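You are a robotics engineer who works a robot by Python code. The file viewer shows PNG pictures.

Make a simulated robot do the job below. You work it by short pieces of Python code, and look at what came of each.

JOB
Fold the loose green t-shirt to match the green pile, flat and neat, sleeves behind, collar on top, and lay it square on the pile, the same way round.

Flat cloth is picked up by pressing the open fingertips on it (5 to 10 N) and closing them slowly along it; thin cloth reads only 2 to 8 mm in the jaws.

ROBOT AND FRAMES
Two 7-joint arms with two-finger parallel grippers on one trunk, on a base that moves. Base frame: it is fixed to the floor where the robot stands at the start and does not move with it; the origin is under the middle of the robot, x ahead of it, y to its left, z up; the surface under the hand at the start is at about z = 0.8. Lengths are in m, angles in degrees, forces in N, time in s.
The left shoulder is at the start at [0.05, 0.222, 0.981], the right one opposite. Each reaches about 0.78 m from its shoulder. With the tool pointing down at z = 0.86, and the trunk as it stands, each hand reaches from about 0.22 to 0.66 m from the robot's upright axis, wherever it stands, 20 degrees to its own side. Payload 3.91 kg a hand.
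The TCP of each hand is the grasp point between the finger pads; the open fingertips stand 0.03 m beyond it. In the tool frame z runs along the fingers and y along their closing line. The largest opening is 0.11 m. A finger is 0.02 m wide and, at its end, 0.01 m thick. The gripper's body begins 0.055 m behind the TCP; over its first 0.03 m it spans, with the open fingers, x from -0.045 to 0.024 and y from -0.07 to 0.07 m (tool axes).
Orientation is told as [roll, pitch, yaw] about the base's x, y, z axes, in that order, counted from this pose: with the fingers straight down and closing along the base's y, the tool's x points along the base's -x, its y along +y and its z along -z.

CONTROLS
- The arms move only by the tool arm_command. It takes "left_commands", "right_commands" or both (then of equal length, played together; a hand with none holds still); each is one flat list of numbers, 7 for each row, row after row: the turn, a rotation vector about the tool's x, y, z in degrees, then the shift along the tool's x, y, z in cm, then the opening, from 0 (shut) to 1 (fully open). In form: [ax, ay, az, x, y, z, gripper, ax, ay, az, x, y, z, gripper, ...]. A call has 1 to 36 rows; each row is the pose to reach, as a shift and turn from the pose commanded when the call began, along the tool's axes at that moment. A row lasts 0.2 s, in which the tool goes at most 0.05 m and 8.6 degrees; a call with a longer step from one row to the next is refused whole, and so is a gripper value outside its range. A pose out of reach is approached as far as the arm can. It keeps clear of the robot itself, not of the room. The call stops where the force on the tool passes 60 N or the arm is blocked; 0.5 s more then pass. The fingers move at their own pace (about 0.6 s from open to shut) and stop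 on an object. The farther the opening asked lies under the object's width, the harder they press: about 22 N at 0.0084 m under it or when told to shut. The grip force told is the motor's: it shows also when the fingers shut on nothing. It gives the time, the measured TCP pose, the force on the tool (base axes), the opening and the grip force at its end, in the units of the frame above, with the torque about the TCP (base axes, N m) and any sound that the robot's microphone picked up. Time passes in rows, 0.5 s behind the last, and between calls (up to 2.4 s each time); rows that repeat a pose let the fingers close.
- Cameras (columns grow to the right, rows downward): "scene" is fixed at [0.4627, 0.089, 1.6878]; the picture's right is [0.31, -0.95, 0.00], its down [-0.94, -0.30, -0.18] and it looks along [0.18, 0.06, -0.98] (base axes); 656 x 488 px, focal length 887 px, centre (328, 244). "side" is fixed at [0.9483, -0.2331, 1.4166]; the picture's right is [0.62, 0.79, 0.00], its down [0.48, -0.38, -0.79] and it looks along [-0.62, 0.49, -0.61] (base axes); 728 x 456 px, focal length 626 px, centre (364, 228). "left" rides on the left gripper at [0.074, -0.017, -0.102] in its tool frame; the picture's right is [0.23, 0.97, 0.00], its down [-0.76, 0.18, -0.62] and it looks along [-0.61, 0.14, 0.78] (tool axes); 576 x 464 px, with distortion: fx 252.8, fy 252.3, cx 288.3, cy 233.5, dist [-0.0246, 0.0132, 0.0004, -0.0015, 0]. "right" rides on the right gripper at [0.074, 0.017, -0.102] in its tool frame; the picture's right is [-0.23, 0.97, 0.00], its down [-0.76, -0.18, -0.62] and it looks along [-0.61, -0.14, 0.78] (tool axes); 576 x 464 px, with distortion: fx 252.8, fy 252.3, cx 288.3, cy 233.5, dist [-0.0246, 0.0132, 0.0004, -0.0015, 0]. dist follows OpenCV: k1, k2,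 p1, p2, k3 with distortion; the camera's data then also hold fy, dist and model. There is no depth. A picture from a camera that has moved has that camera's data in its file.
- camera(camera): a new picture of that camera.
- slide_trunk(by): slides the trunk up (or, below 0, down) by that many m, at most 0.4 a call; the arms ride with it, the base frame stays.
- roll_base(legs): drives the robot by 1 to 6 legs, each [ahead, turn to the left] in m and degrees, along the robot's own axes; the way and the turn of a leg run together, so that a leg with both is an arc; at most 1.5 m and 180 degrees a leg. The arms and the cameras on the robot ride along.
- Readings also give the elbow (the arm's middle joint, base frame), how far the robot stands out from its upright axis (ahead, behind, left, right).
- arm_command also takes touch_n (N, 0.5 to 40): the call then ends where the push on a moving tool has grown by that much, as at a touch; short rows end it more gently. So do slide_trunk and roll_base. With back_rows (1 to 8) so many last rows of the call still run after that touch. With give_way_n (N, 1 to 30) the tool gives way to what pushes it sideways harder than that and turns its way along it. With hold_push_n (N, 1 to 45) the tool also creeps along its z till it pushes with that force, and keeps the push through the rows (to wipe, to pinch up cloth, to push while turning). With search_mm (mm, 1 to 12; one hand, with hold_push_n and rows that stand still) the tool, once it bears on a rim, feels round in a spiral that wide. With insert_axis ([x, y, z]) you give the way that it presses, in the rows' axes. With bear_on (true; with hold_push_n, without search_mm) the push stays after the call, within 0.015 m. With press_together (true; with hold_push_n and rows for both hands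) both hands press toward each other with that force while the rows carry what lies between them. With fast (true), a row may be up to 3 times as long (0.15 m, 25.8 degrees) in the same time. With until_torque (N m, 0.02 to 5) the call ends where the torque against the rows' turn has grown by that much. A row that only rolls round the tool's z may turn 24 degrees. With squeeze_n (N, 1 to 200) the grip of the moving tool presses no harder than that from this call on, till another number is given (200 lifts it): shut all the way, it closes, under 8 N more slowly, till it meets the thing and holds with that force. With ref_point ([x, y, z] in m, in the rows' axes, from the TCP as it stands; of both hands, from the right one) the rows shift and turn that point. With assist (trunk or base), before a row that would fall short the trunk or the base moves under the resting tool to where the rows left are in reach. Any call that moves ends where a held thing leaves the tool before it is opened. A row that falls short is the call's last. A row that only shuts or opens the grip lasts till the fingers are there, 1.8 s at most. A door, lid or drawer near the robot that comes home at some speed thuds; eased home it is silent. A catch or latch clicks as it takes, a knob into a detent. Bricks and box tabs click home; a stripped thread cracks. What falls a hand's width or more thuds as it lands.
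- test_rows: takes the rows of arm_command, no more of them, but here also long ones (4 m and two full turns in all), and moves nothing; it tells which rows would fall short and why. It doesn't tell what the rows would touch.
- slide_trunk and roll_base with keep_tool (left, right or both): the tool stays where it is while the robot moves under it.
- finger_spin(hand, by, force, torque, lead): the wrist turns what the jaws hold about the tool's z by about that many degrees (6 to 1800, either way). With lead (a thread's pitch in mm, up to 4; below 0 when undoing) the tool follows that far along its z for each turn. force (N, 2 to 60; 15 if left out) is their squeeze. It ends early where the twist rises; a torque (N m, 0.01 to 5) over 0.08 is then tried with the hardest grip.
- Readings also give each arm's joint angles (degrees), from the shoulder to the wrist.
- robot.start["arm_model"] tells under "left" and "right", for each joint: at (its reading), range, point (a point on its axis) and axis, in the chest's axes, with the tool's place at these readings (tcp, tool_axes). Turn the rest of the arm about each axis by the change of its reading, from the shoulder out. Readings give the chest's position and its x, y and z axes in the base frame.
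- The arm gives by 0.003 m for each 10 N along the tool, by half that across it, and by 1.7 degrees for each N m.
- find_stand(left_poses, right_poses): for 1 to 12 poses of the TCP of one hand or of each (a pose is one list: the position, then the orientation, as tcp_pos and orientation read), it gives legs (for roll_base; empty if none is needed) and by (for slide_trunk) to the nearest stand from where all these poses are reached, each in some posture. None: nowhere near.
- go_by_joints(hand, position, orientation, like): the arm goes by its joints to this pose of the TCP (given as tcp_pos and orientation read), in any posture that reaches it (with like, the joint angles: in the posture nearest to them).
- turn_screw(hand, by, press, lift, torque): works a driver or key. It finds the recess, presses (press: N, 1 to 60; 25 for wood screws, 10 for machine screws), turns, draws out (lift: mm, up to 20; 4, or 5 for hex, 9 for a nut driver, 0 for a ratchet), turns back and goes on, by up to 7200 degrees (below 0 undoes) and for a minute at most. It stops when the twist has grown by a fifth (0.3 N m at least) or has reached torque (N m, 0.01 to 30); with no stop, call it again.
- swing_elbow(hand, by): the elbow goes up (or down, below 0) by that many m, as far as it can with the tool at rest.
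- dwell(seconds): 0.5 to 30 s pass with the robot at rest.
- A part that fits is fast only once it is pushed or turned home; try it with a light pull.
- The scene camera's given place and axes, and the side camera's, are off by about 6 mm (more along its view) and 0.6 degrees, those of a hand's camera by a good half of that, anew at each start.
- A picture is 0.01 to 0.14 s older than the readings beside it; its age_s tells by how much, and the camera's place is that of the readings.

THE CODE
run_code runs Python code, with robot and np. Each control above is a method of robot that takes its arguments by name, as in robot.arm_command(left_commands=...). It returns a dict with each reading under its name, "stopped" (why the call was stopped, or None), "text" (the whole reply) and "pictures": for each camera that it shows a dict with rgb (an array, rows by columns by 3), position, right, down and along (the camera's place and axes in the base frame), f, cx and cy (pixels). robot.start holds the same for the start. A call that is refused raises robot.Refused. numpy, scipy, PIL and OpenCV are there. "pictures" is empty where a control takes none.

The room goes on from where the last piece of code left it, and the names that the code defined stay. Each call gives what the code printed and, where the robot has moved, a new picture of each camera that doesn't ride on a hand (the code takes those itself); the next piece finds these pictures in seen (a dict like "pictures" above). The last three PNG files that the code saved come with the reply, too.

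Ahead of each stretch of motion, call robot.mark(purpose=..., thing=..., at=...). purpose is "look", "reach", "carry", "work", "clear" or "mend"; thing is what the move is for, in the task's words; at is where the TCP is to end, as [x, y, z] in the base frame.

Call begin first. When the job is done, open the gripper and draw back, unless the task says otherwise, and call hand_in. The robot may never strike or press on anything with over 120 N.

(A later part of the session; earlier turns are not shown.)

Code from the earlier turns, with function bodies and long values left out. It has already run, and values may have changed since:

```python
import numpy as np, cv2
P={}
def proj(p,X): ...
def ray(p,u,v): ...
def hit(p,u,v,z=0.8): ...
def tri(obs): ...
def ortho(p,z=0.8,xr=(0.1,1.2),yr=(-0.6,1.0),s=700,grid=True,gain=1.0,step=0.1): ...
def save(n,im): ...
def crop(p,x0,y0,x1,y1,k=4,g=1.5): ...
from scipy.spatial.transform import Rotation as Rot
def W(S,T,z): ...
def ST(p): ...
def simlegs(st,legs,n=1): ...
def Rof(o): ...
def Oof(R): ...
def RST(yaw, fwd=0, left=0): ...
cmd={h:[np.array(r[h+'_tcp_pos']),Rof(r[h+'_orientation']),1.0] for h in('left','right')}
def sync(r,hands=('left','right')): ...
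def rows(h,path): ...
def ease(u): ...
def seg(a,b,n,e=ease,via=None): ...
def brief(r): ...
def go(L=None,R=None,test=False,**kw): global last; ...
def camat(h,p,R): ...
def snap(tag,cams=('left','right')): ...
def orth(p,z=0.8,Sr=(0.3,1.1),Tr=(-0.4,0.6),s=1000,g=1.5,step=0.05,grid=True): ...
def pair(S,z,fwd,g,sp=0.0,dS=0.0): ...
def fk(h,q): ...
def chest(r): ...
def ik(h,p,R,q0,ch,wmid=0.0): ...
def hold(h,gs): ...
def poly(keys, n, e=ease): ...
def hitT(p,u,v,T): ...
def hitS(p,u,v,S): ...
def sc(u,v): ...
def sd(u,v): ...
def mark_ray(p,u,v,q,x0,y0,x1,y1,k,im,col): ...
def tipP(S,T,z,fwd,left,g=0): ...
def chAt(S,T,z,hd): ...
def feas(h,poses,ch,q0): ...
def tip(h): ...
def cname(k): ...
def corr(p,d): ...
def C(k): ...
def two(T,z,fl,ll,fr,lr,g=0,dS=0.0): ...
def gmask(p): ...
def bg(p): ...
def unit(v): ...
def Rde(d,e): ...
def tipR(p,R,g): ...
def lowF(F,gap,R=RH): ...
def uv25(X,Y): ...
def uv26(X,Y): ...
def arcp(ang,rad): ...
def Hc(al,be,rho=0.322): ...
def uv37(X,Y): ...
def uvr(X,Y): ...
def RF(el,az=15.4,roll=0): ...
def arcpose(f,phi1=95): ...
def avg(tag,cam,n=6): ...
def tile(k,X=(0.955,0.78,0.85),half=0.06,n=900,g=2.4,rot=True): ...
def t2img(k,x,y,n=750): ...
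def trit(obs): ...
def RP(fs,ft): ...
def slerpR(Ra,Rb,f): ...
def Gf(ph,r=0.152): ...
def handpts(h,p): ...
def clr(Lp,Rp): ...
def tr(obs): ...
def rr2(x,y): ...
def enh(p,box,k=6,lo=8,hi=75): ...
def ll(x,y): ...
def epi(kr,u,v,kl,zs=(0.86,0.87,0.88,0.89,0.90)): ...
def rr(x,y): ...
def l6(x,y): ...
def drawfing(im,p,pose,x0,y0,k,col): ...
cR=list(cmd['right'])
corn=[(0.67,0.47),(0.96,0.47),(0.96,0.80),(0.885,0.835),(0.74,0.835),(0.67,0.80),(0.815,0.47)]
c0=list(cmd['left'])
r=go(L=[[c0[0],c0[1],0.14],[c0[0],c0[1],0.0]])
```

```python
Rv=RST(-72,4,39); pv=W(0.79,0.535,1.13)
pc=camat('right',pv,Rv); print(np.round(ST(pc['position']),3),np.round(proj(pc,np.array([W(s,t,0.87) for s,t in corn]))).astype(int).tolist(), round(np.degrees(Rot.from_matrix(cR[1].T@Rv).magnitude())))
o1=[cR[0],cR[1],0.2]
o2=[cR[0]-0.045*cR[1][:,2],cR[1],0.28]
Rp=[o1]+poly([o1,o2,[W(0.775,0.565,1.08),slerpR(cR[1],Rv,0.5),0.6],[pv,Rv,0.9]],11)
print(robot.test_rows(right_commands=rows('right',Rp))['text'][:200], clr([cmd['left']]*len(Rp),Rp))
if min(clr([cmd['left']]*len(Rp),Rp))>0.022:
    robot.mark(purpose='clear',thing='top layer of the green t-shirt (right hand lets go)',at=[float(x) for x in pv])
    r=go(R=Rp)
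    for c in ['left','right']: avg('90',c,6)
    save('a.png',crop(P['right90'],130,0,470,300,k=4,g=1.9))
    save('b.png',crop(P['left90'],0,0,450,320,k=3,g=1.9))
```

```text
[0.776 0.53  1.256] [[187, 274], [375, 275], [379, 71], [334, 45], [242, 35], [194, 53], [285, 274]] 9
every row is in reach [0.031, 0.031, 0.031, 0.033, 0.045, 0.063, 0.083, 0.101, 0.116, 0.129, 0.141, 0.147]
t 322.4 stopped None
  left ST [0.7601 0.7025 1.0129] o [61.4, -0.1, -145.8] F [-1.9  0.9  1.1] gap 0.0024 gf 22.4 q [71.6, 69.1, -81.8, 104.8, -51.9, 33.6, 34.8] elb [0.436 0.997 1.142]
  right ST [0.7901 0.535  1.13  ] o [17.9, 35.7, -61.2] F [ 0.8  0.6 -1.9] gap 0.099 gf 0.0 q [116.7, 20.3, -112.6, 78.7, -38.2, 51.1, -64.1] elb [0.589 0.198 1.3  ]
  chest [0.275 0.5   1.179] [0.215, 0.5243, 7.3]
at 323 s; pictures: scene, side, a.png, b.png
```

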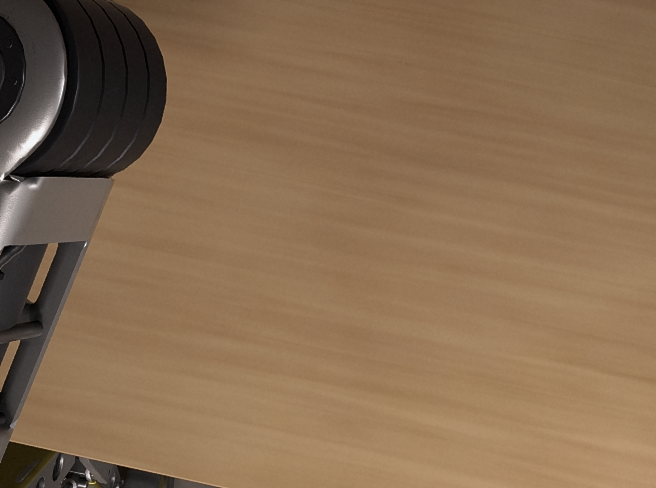

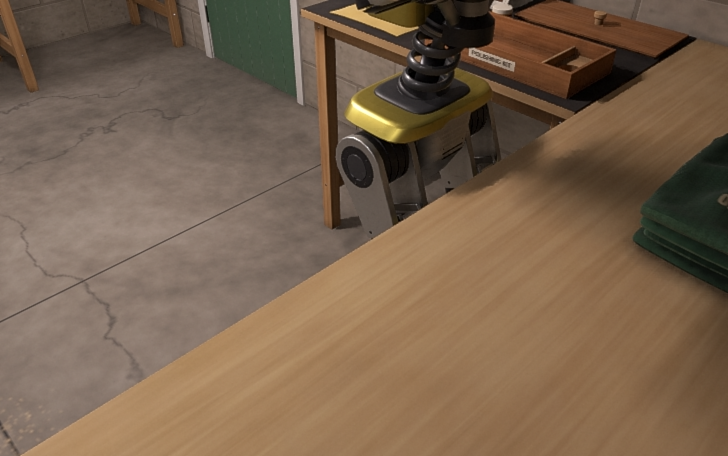

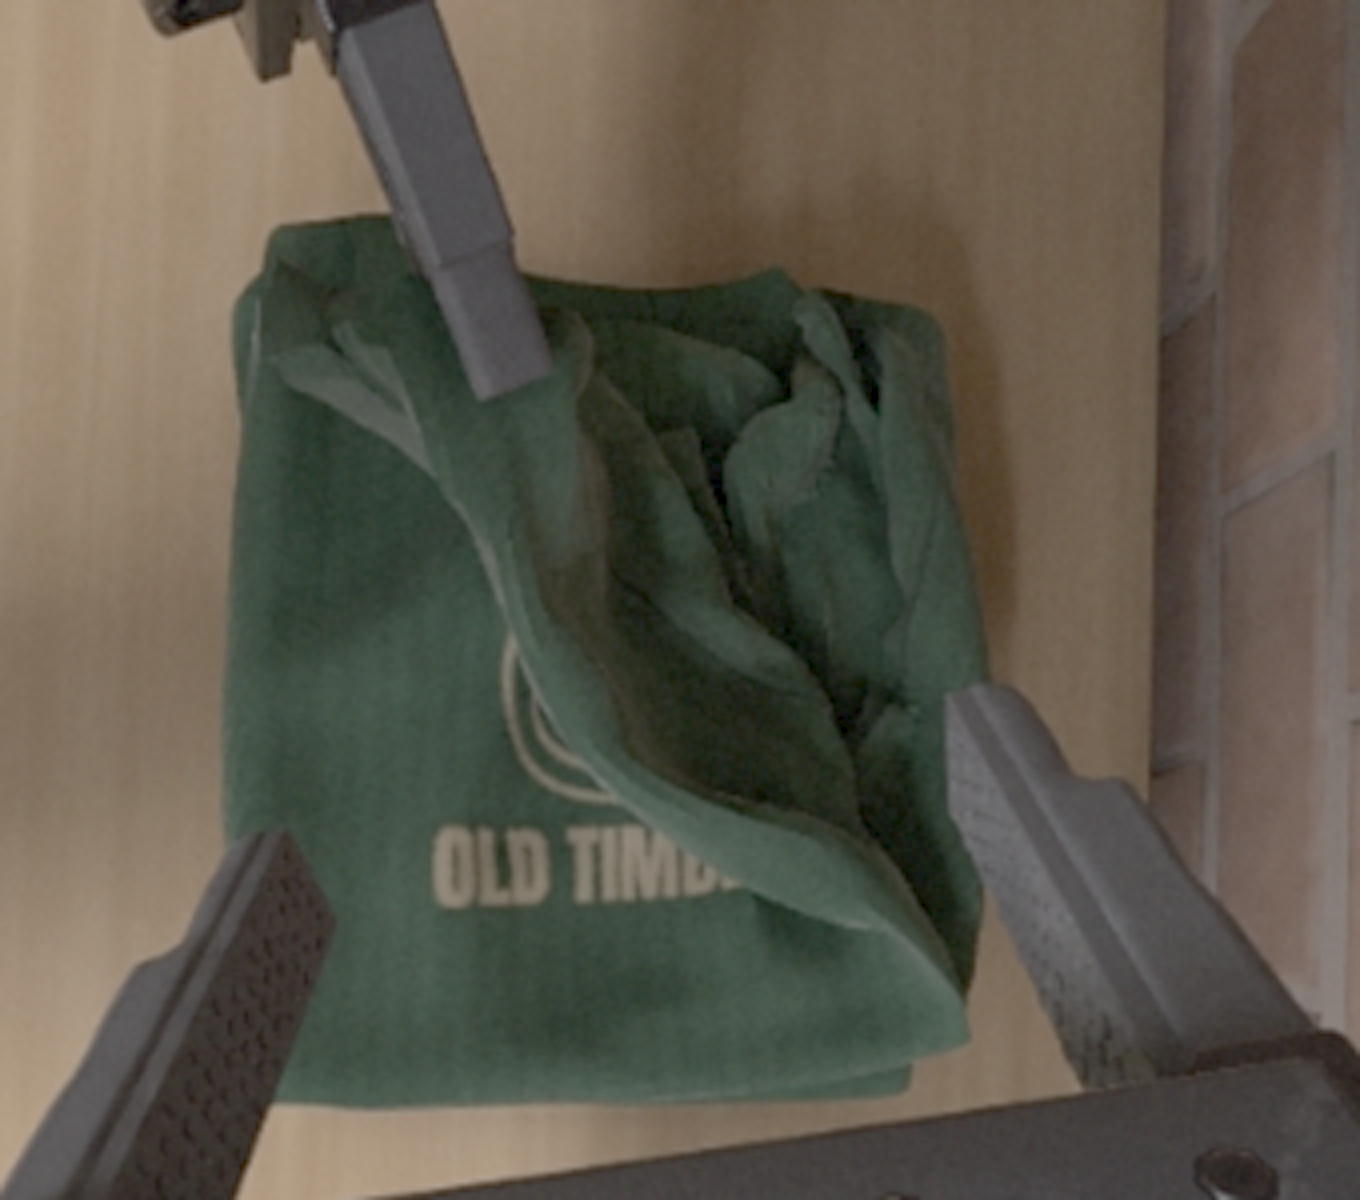

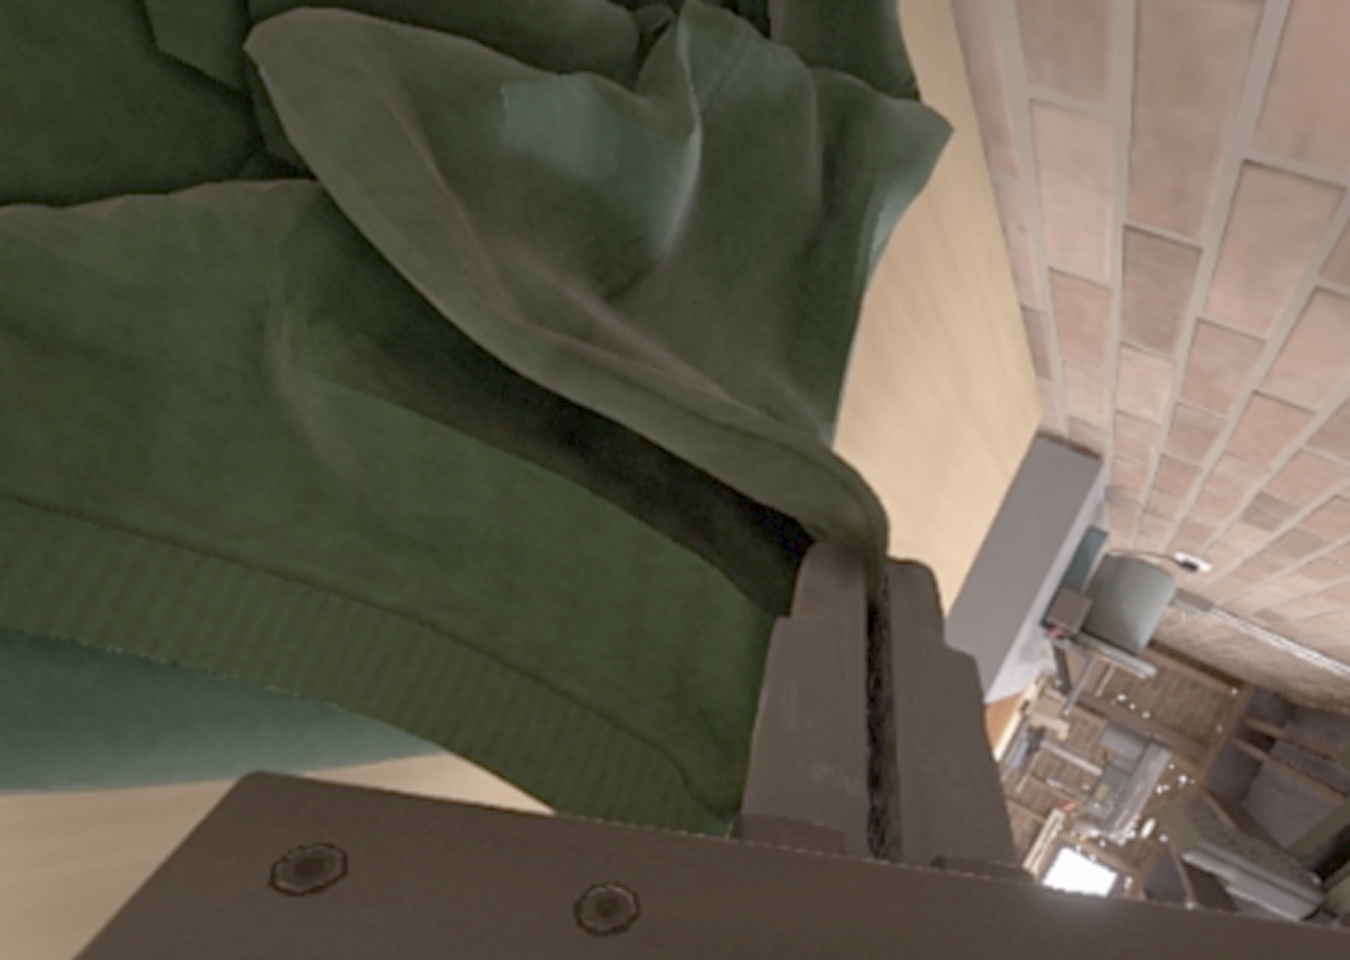

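```python
A_=np.array([0.955,0.48,0.876])
ks=[(0.771,0.680,1.001),(0.778,0.712,0.982),(0.808,0.742,0.958),(0.845,0.765,0.937),(0.885,0.780,0.920),(0.92,0.788,0.905),(0.944,0.790,0.894)]
azs=[28,29,31,33,35,36,37]
keys=[list(cmd['left'])]+[tipR(k,RF(28,a),0) for k,a in zip(ks[1:],azs[1:])]
Llay=poly(keys,22)
for l in Llay:
    t=ST(l[0]+0.03*l[1][:,2]); print(np.round(t,3), round(np.linalg.norm(t-A_),3), round(np.linalg.norm(t-np.array([0.68,0.80,0.87])),3))
print(robot.test_rows(left_commands=rows('left',Llay))['text'][:200], min(clr(Llay,[cmd['right']]*len(Llay))))
robot.mark(purpose='mend',thing='far shoulder of the green t-shirt: lay it back on the pile',at=[float(x) for x in Llay[-1][0]])
r=go(L=Llay[:14])
for c in ['left','right']: avg('91',c,6)
save('a.png',crop(P['right91'],130,0,470,300,k=4,g=1.9))
save('b.png',crop(P['left91'],0,0,450,320,k=3,g=1.9))
```

```text
[0.772 0.685 0.998] 0.3 0.195
[0.774 0.692 0.994] 0.302 0.189
[0.775 0.699 0.989] 0.305 0.183
[0.777 0.708 0.984] 0.309 0.176
[0.782 0.716 0.979] 0.31 0.171
[0.789 0.723 0.973] 0.31 0.169
[0.797 0.731 0.967] 0.31 0.167
[0.805 0.739 0.96 ] 0.311 0.166
[0.815 0.746 0.954] 0.311 0.168
[0.825 0.753 0.948] 0.311 0.172
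[0.836 0.759 0.942] 0.311 0.177
[0.847 0.766 0.936] 0.311 0.183
[0.859 0.77  0.931] 0.311 0.191
[0.871 0.775 0.926] 0.311 0.2
[0.882 0.779 0.921] 0.311 0.21
[0.893 0.782 0.916] 0.311 0.219
[0.904 0.784 0.912] 0.311 0.229
[0.914 0.787 0.908] 0.311 0.237
[0.923 0.788 0.904] 0.311 0.246
[0.931 0.789 0.9  ] 0.311 0.253
[0.938 0.79  0.897] 0.311 0.26
[0.944 0.79  0.894] 0.311 0.265
every row is in reach 0.152
t 325.8 stopped None
  left ST [0.8558 0.7969 0.9385] o [61.5, -0.3, -139.4] F [0.8 0.1 1.4] gap 0.0024 gf 21.8 q [62.2, 55.7, -74.3, 66.9, -38.6, 45.7, 10.2] elb [0.483 0.961 1.098]
  right ST [0.79  0.535 1.13 ] o [18.0, 35.7, -61.2] F [ 0.7  0.6 -1.9] gap 0.099 gf 0.1 q [116.8, 20.3, -112.6, 78.8, -38.2, 51.0, -64.1] elb [0.589 0.198 1.3  ]
  chest [0.275 0.5   1.179] [0.215, 0.5243, 7.3]
at 326 s; pictures: scene, side, a.png, b.png
```

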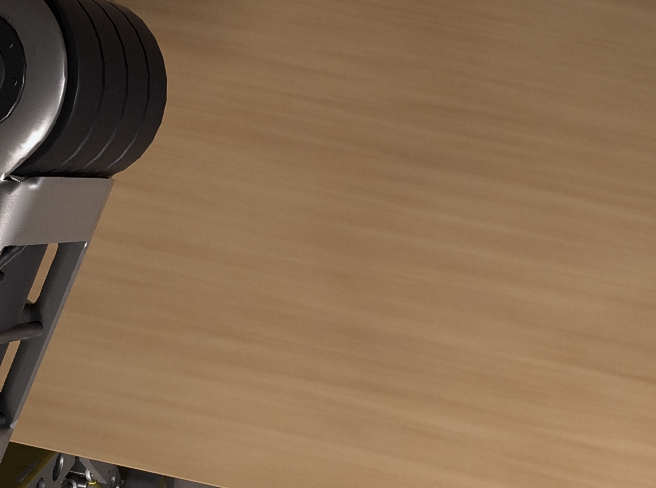

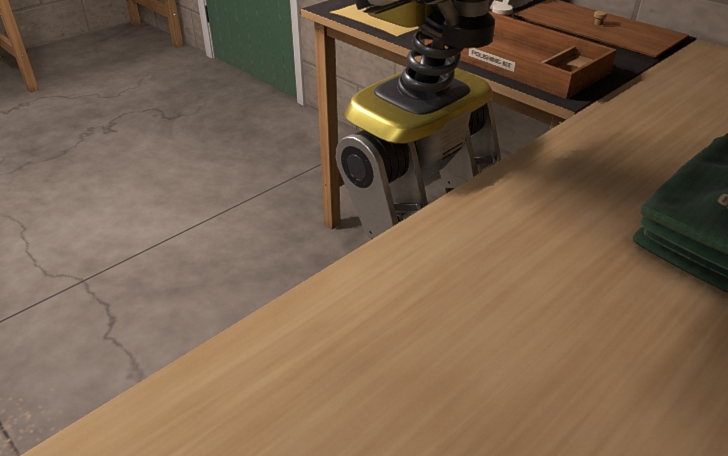

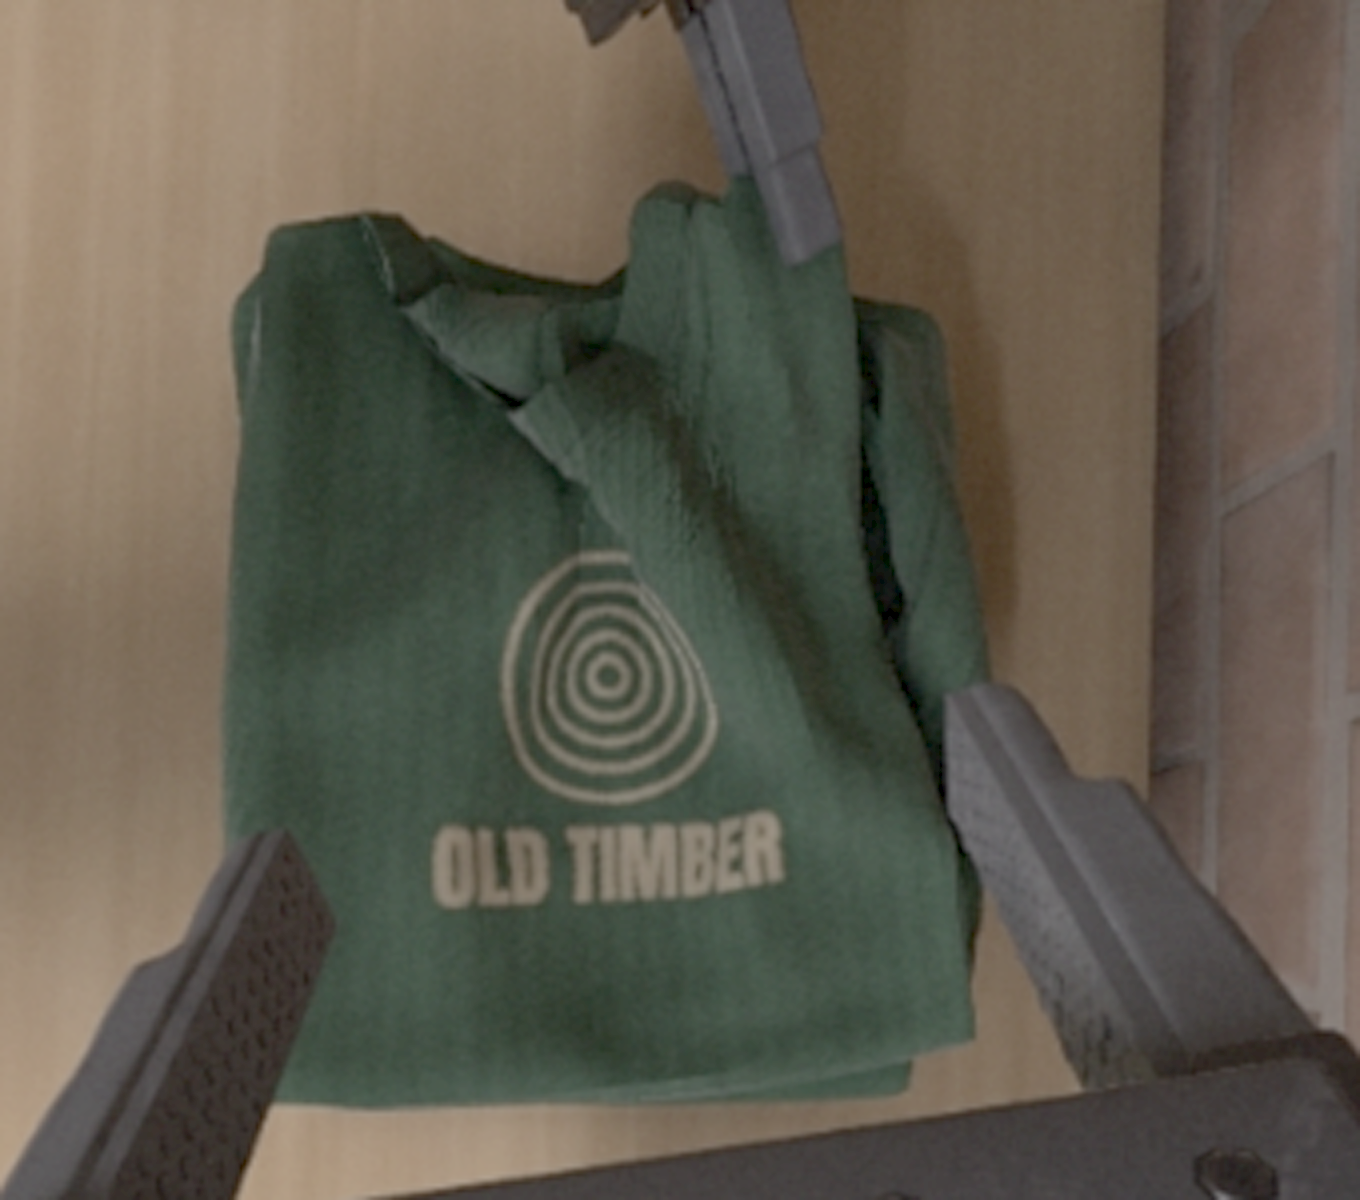

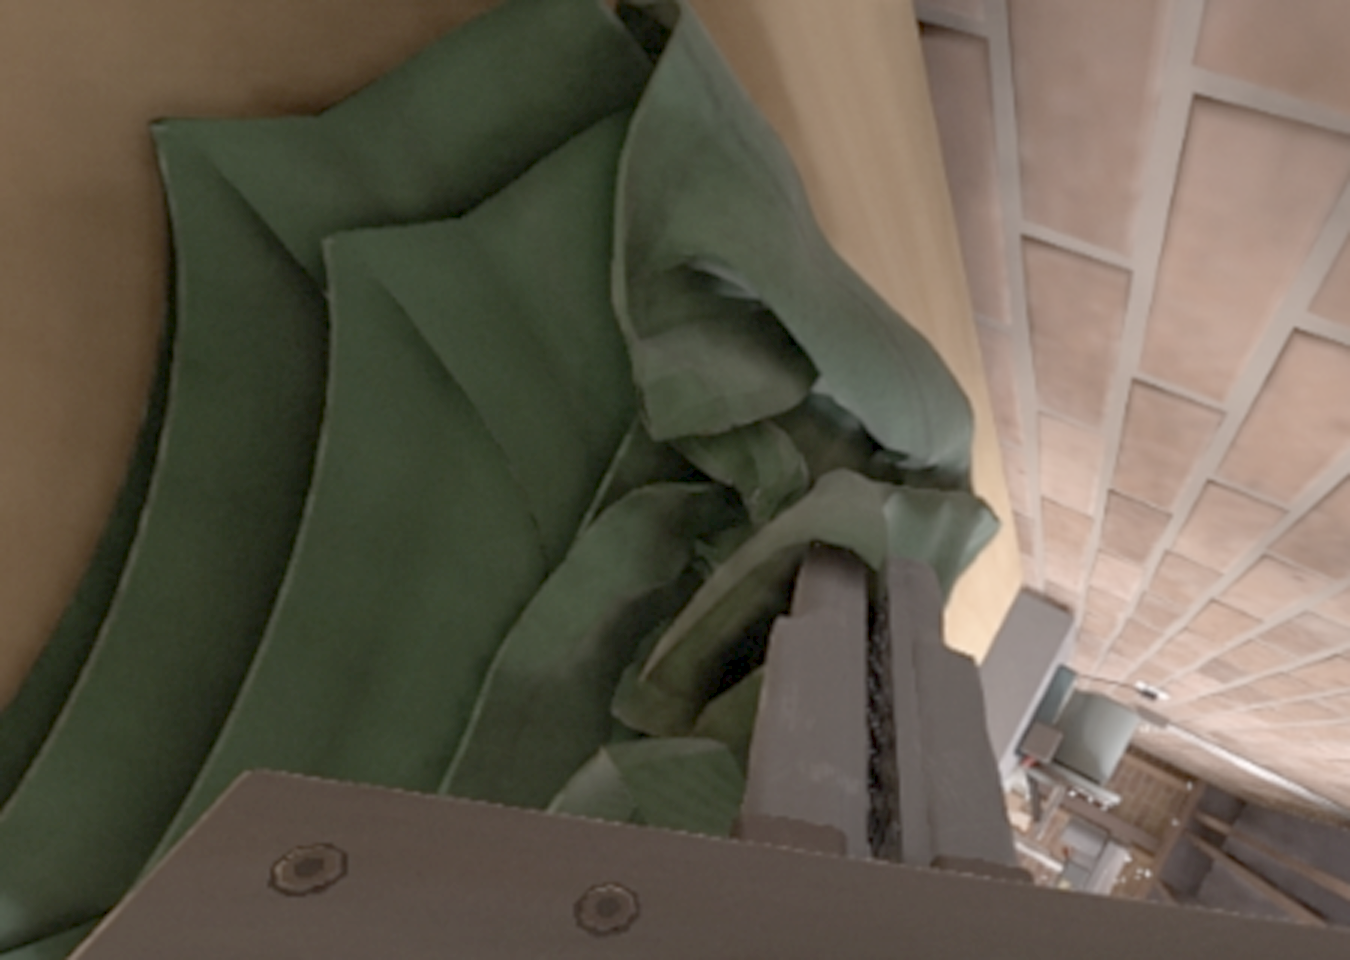

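```python
ks=[(0.90,0.781,0.924),(0.928,0.786,0.917),(0.944,0.789,0.905)]
keys=[list(cmd['left'])]+[tipR(k,RF(28,a),0) for k,a in zip(ks,[35,36,37])]
L=poly(keys,9)
print(robot.test_rows(left_commands=rows('left',L))['text'][:200])
r=go(L=L)
for c in ['left','right']: avg('92',c,6)
save('a.png',crop(P['right92'],130,0,470,300,k=4,g=1.9))
save('b.png',crop(P['left92'],0,0,450,320,k=3,g=1.9))
save('c.png',orth(P['right92'],0.875,(0.63,1.01),(0.43,0.89),2600,g=1.9,step=0.02))
```

```text
every row is in reach
t 328.1 stopped None
  left ST [0.9277 0.8107 0.9173] o [61.8, 0.0, -136.8] F [-1.5  2.2  1.5] gap 0.0024 gf 21.9 q [66.7, 35.0, -71.6, 28.5, -37.7, 58.6, -0.3] elb [0.556 0.882 1.083]
  right ST [0.7901 0.535  1.13  ] o [17.9, 35.7, -61.2] F [ 0.6  0.6 -1.7] gap 0.099 gf 0.1 q [116.8, 20.3, -112.6, 78.8, -38.2, 51.0, -64.0] elb [0.589 0.198 1.3  ]
  chest [0.275 0.5   1.179] [0.215, 0.5243, 7.2]
at 329 s; pictures: scene, side, a.png, b.png, c.png
```

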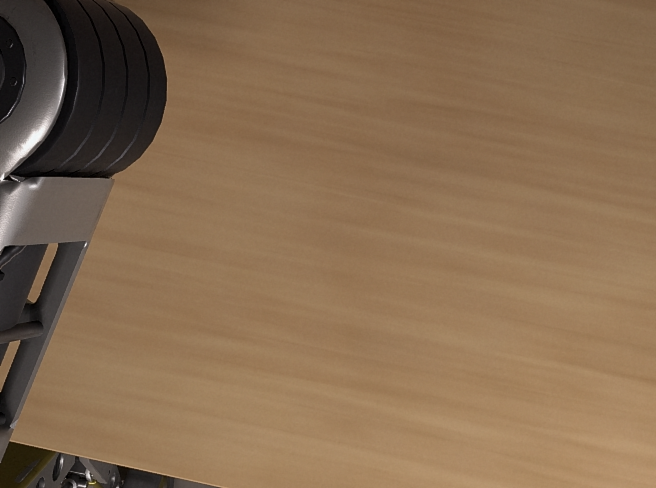

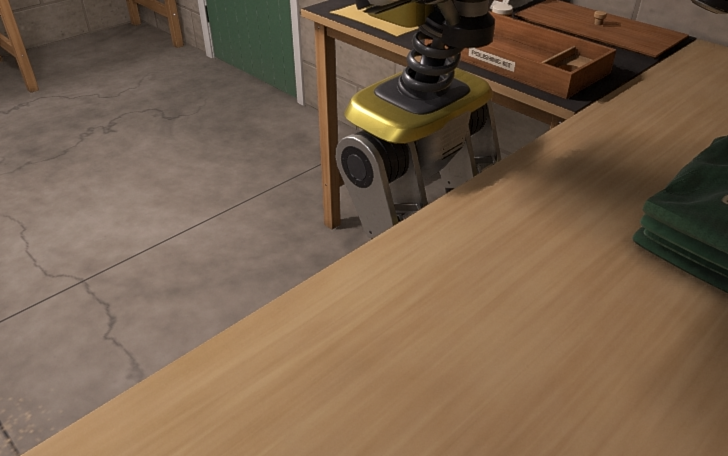

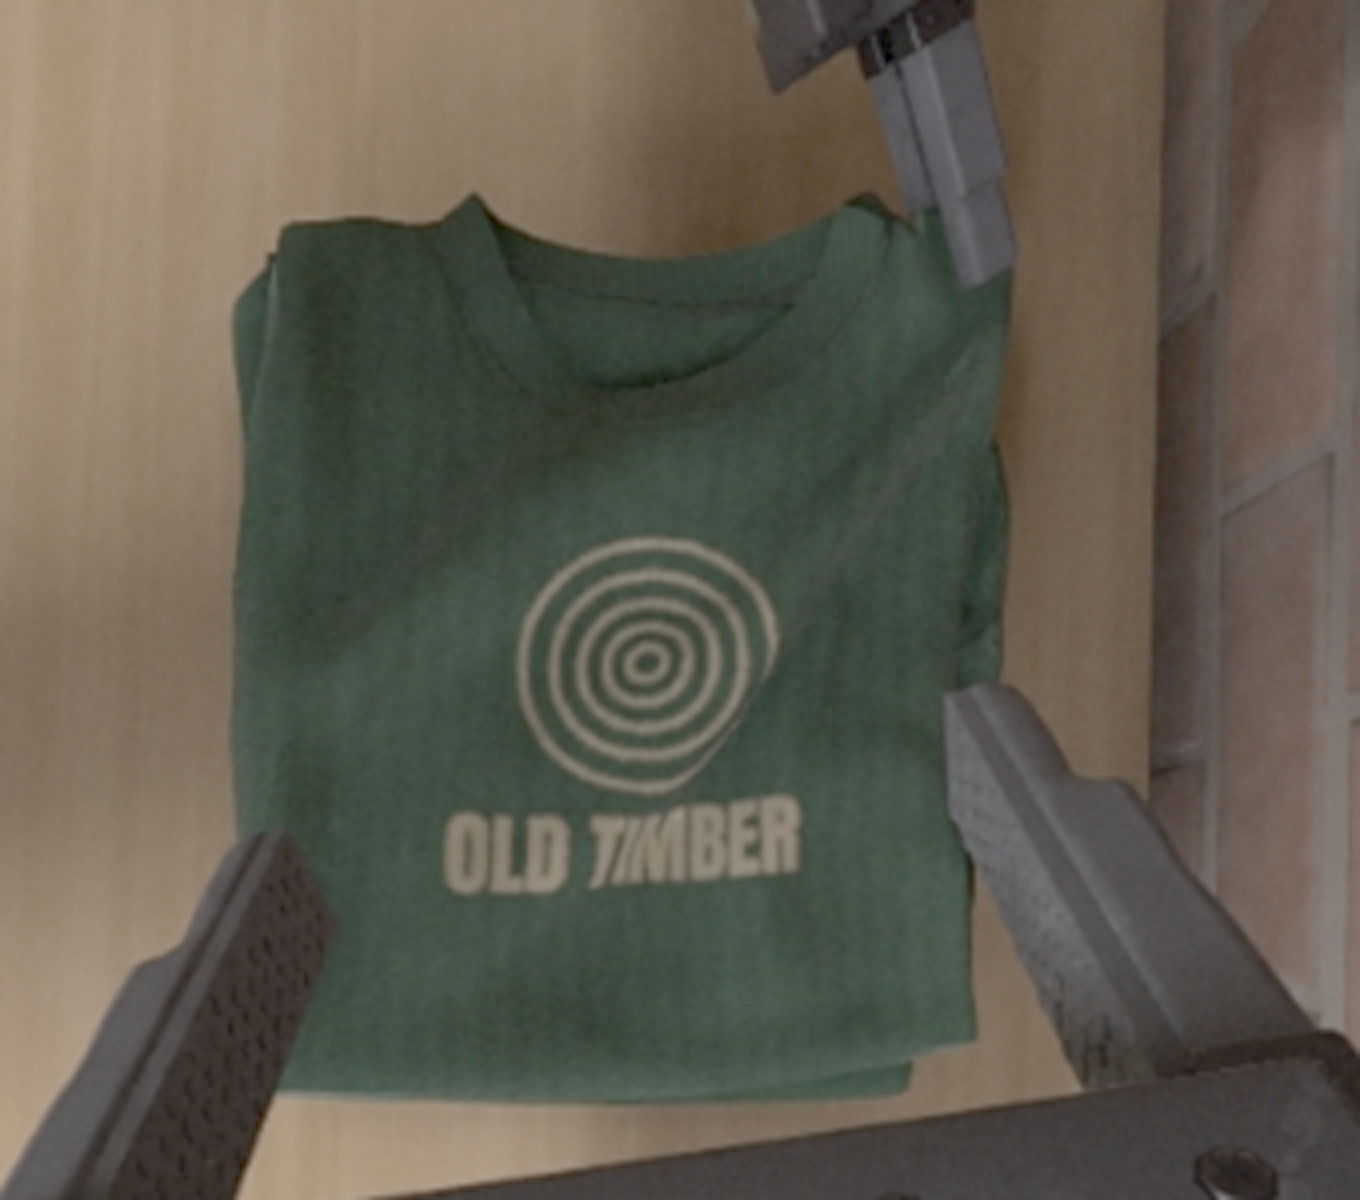

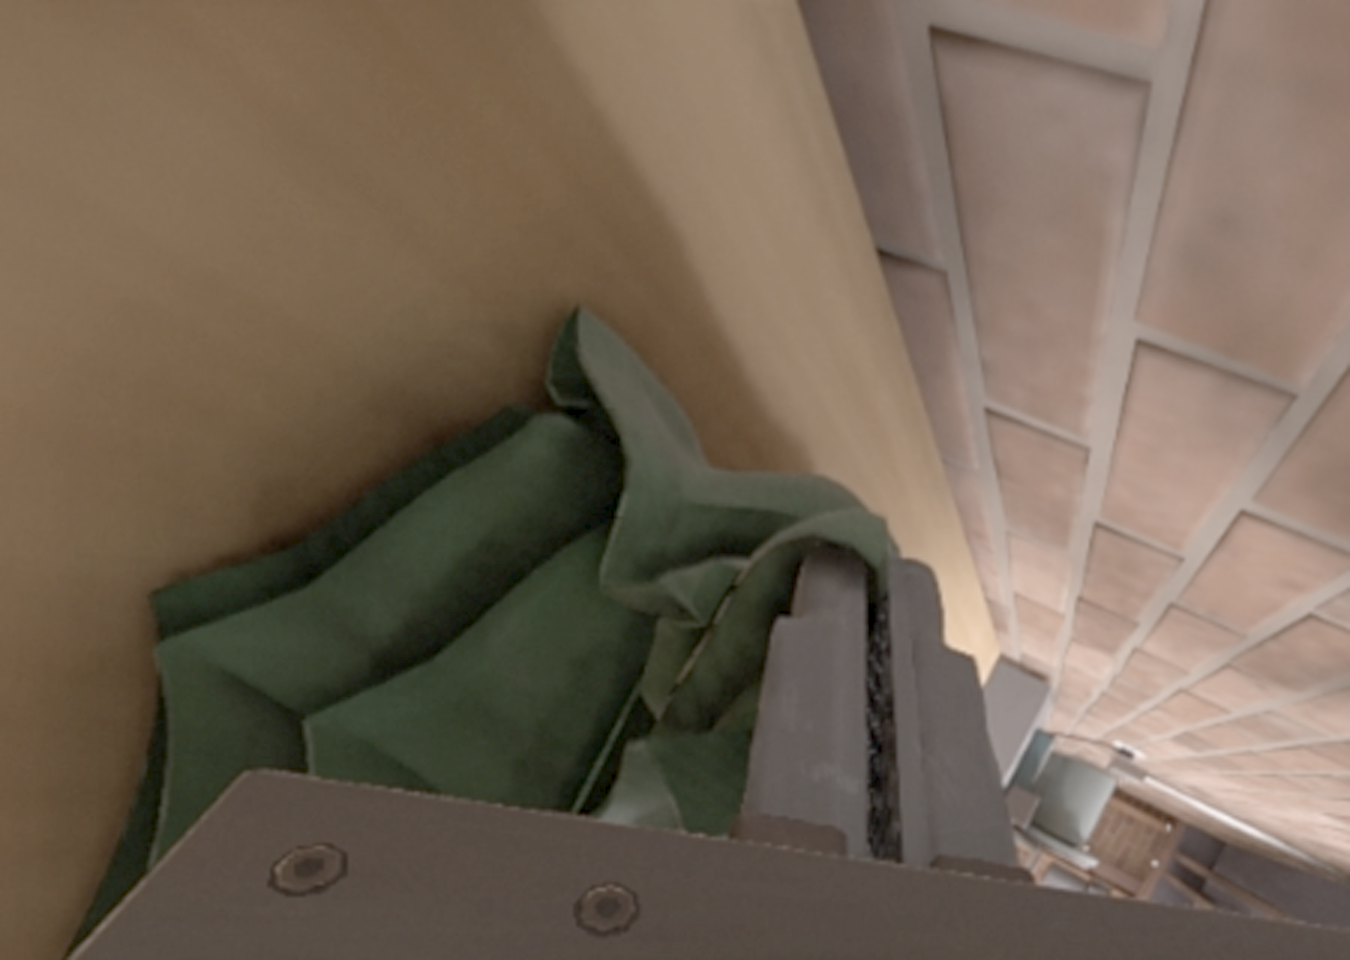

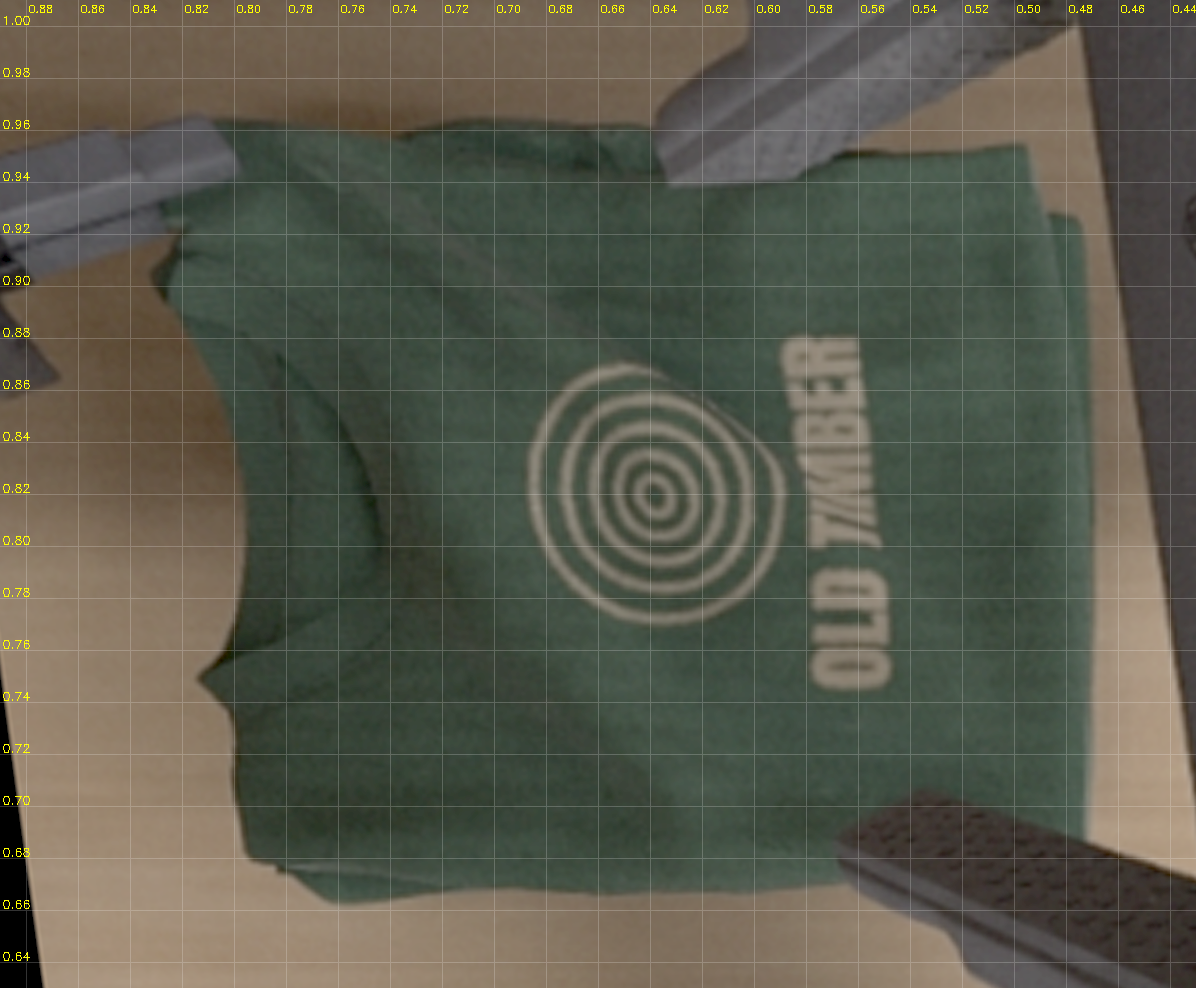

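```python
pE=tipR((0.937,0.786,0.884),RF(25,37),0)
L=seg(list(cmd['left']),pE,5)
print(robot.test_rows(left_commands=rows('left',L))['text'][:200])
robot.mark(purpose='mend',thing='far shoulder of the green t-shirt: lay it back on the pile',at=[float(x) for x in pE[0]])
r=go(L=L)
for c in ['left','right']: avg('93',c,6)
save('a.png',crop(P['right93'],130,0,470,300,k=4,g=1.9))
save('b.png',crop(P['left93'],0,0,450,320,k=3,g=1.9))
save('c.png',orth(P['right93'],0.875,(0.63,1.01),(0.43,0.89),2600,g=1.9,step=0.02))
```

```text
every row is in reach
t 331.2 stopped None
  left ST [0.9212 0.8083 0.8954] o [64.3, -0.1, -136.7] F [-0.8  2.8  2.3] gap 0.0024 gf 21.9 q [63.1, 33.6, -68.7, 26.1, -35.0, 59.0, -5.4] elb [0.553 0.876 1.068]
  right ST [0.79  0.535 1.13 ] o [17.9, 35.7, -61.2] F [ 0.7  0.5 -1.7] gap 0.099 gf 0.0 q [116.8, 20.4, -112.6, 78.8, -38.2, 51.0, -64.1] elb [0.589 0.198 1.3  ]
  chest [0.275 0.5   1.179] [0.215, 0.5243, 7.2]
at 331 s; pictures: scene, side, a.png, b.png, c.png
```

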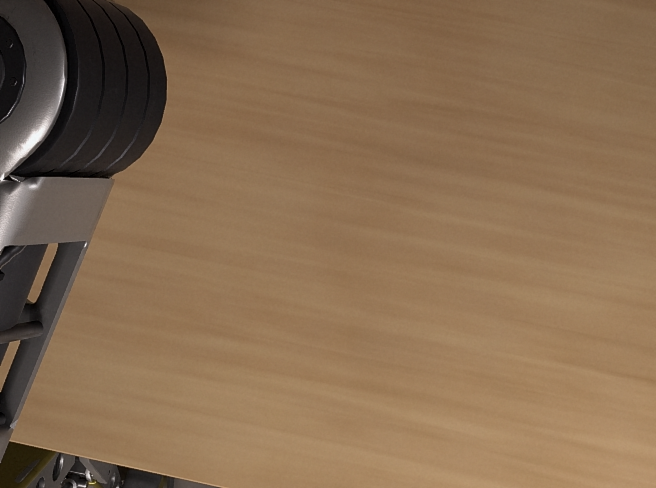

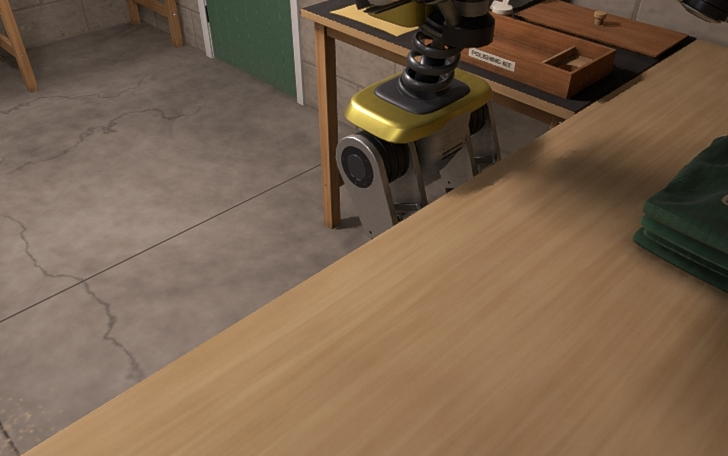

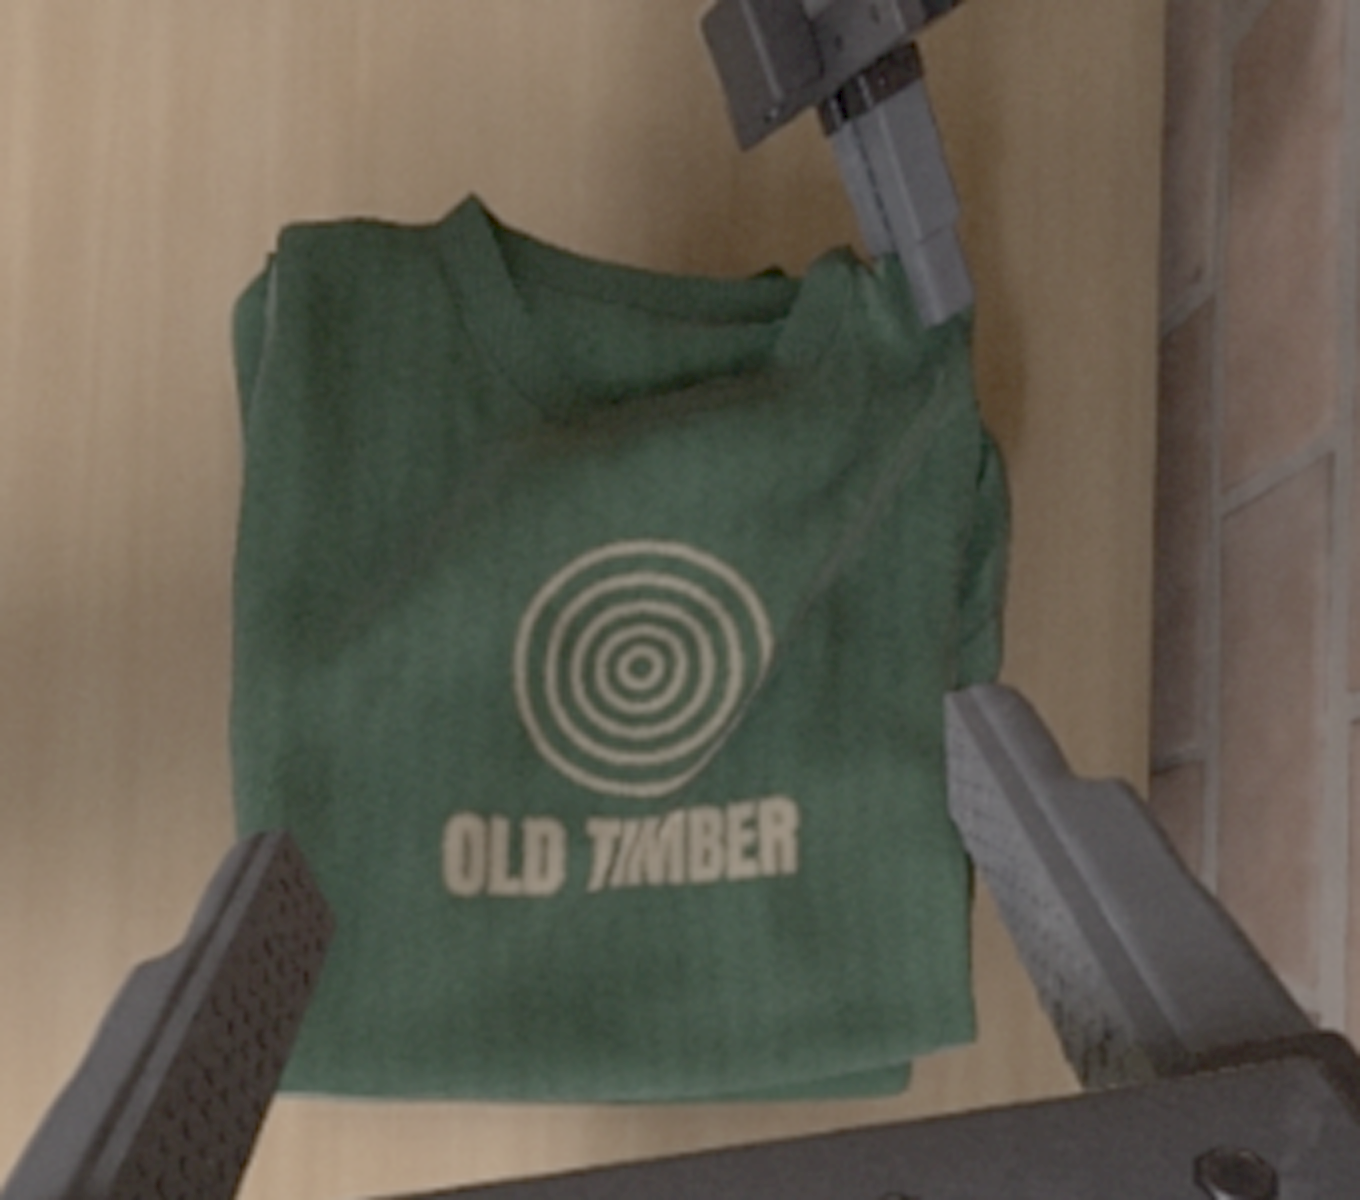

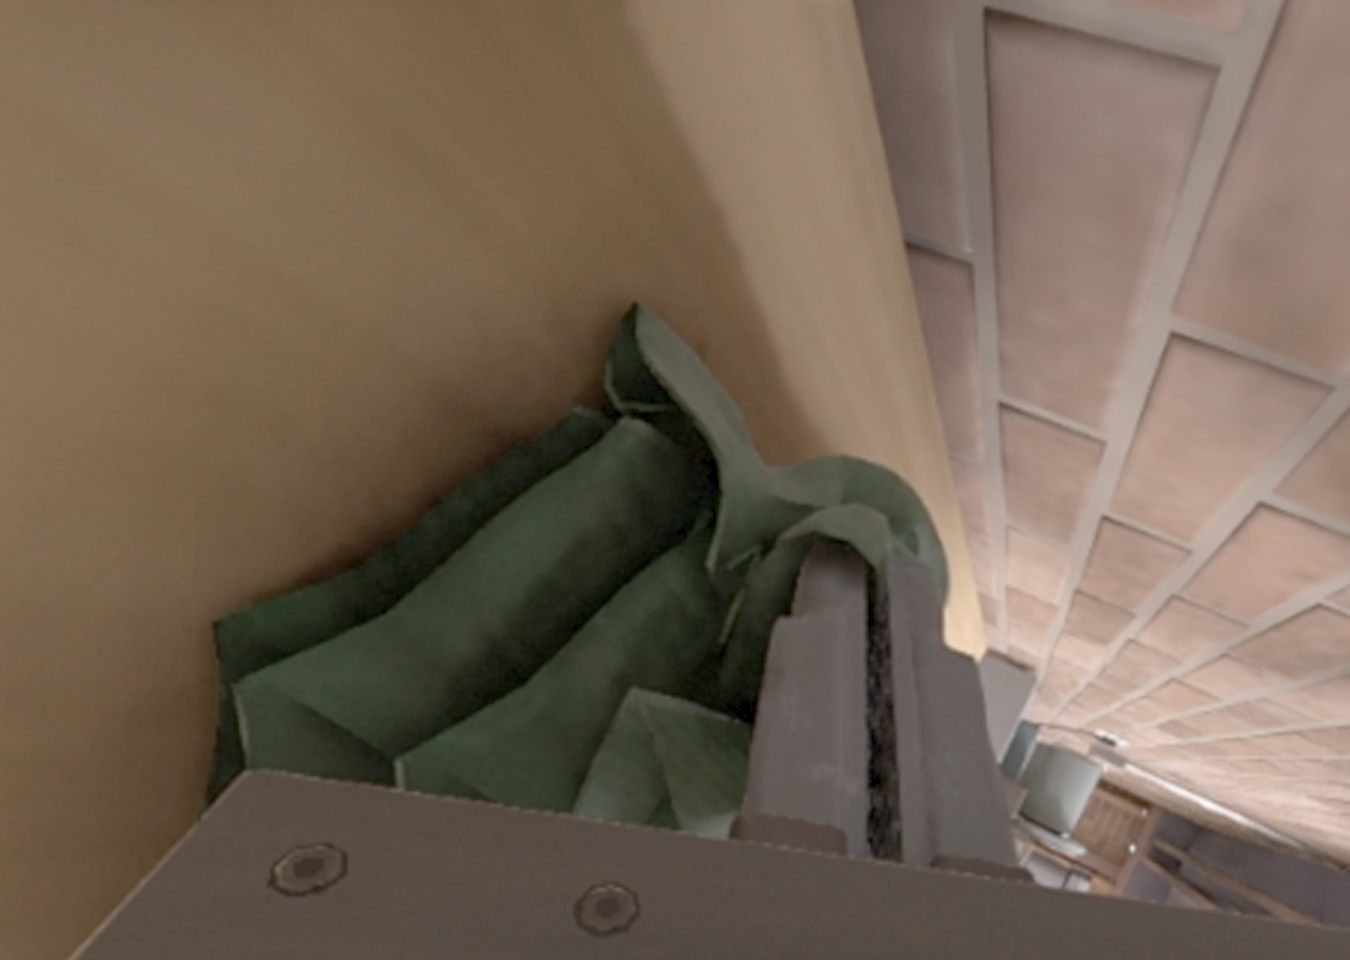

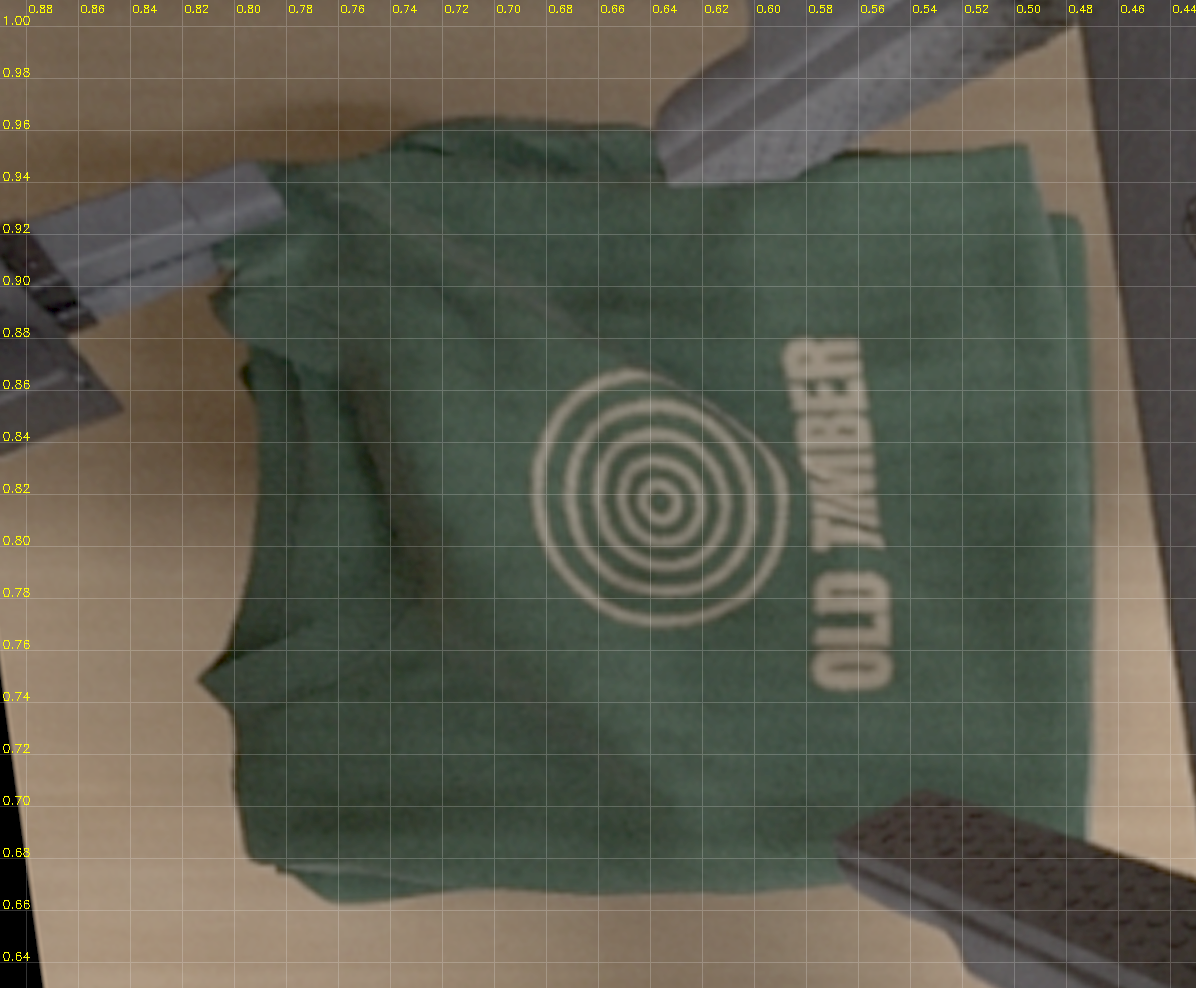

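```python
Rr=cmd['left'][1]
t0=np.array((0.937,0.786,0.884))
p1=tipR(t0+[0,0,0.005],Rr,0.15)
p2=tipR(t0+[-0.010,0.030,0.012],Rr,0.2)
Rw=RP(18,38)
pW=tipR((0.80,0.875,1.02),Rw,0.9)
pc=camat('left',pW[0],pW[1]); print(np.round(ST(pc['position']),3),np.round(proj(pc,np.array([W(s,t,0.87) for s,t in corn]))).astype(int).tolist())
for Rw,tp in [(RP(25,45),(0.76,0.87,1.03)),(RP(35,45),(0.78,0.86,1.04)),(RP(35,30),(0.80,0.82,1.06)),(RST(-90,15,-45),(0.80,0.85,1.05))]:
    pW=tipR(tp,Rw,0.9)
    pc=camat('left',pW[0],pW[1]); print(np.round(ST(pc['position']),3),np.round(proj(pc,np.array([W(s,t,0.87) for s,t in corn]))).astype(int).tolist(),round(np.degrees(Rot.from_matrix(Rr.T@Rw).magnitude())))
```

```text
[0.839 0.978 1.125] [[364, 225], [417, 81], [281, -24], [237, 56], [219, 200], [236, 247], [388, 161]]
[0.789 0.987 1.123] [[340, 212], [382, 69], [254, -70], [211, 10], [195, 170], [215, 226], [359, 146]] 31
[0.788 0.979 1.135] [[327, 244], [359, 111], [235, 0], [195, 61], [177, 203], [197, 259], [342, 180]] 29
[0.795 0.91  1.182] [[353, 278], [386, 138], [232, 49], [192, 102], [173, 229], [194, 284], [369, 210]] 42
[0.749 0.989 1.085] [[154, 142], [296, 159], [410, 50], [374, -6], [184, -87], [70, -70], [231, 151]] 70
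at 331 s; pictures: none, as the robot has not moved
```

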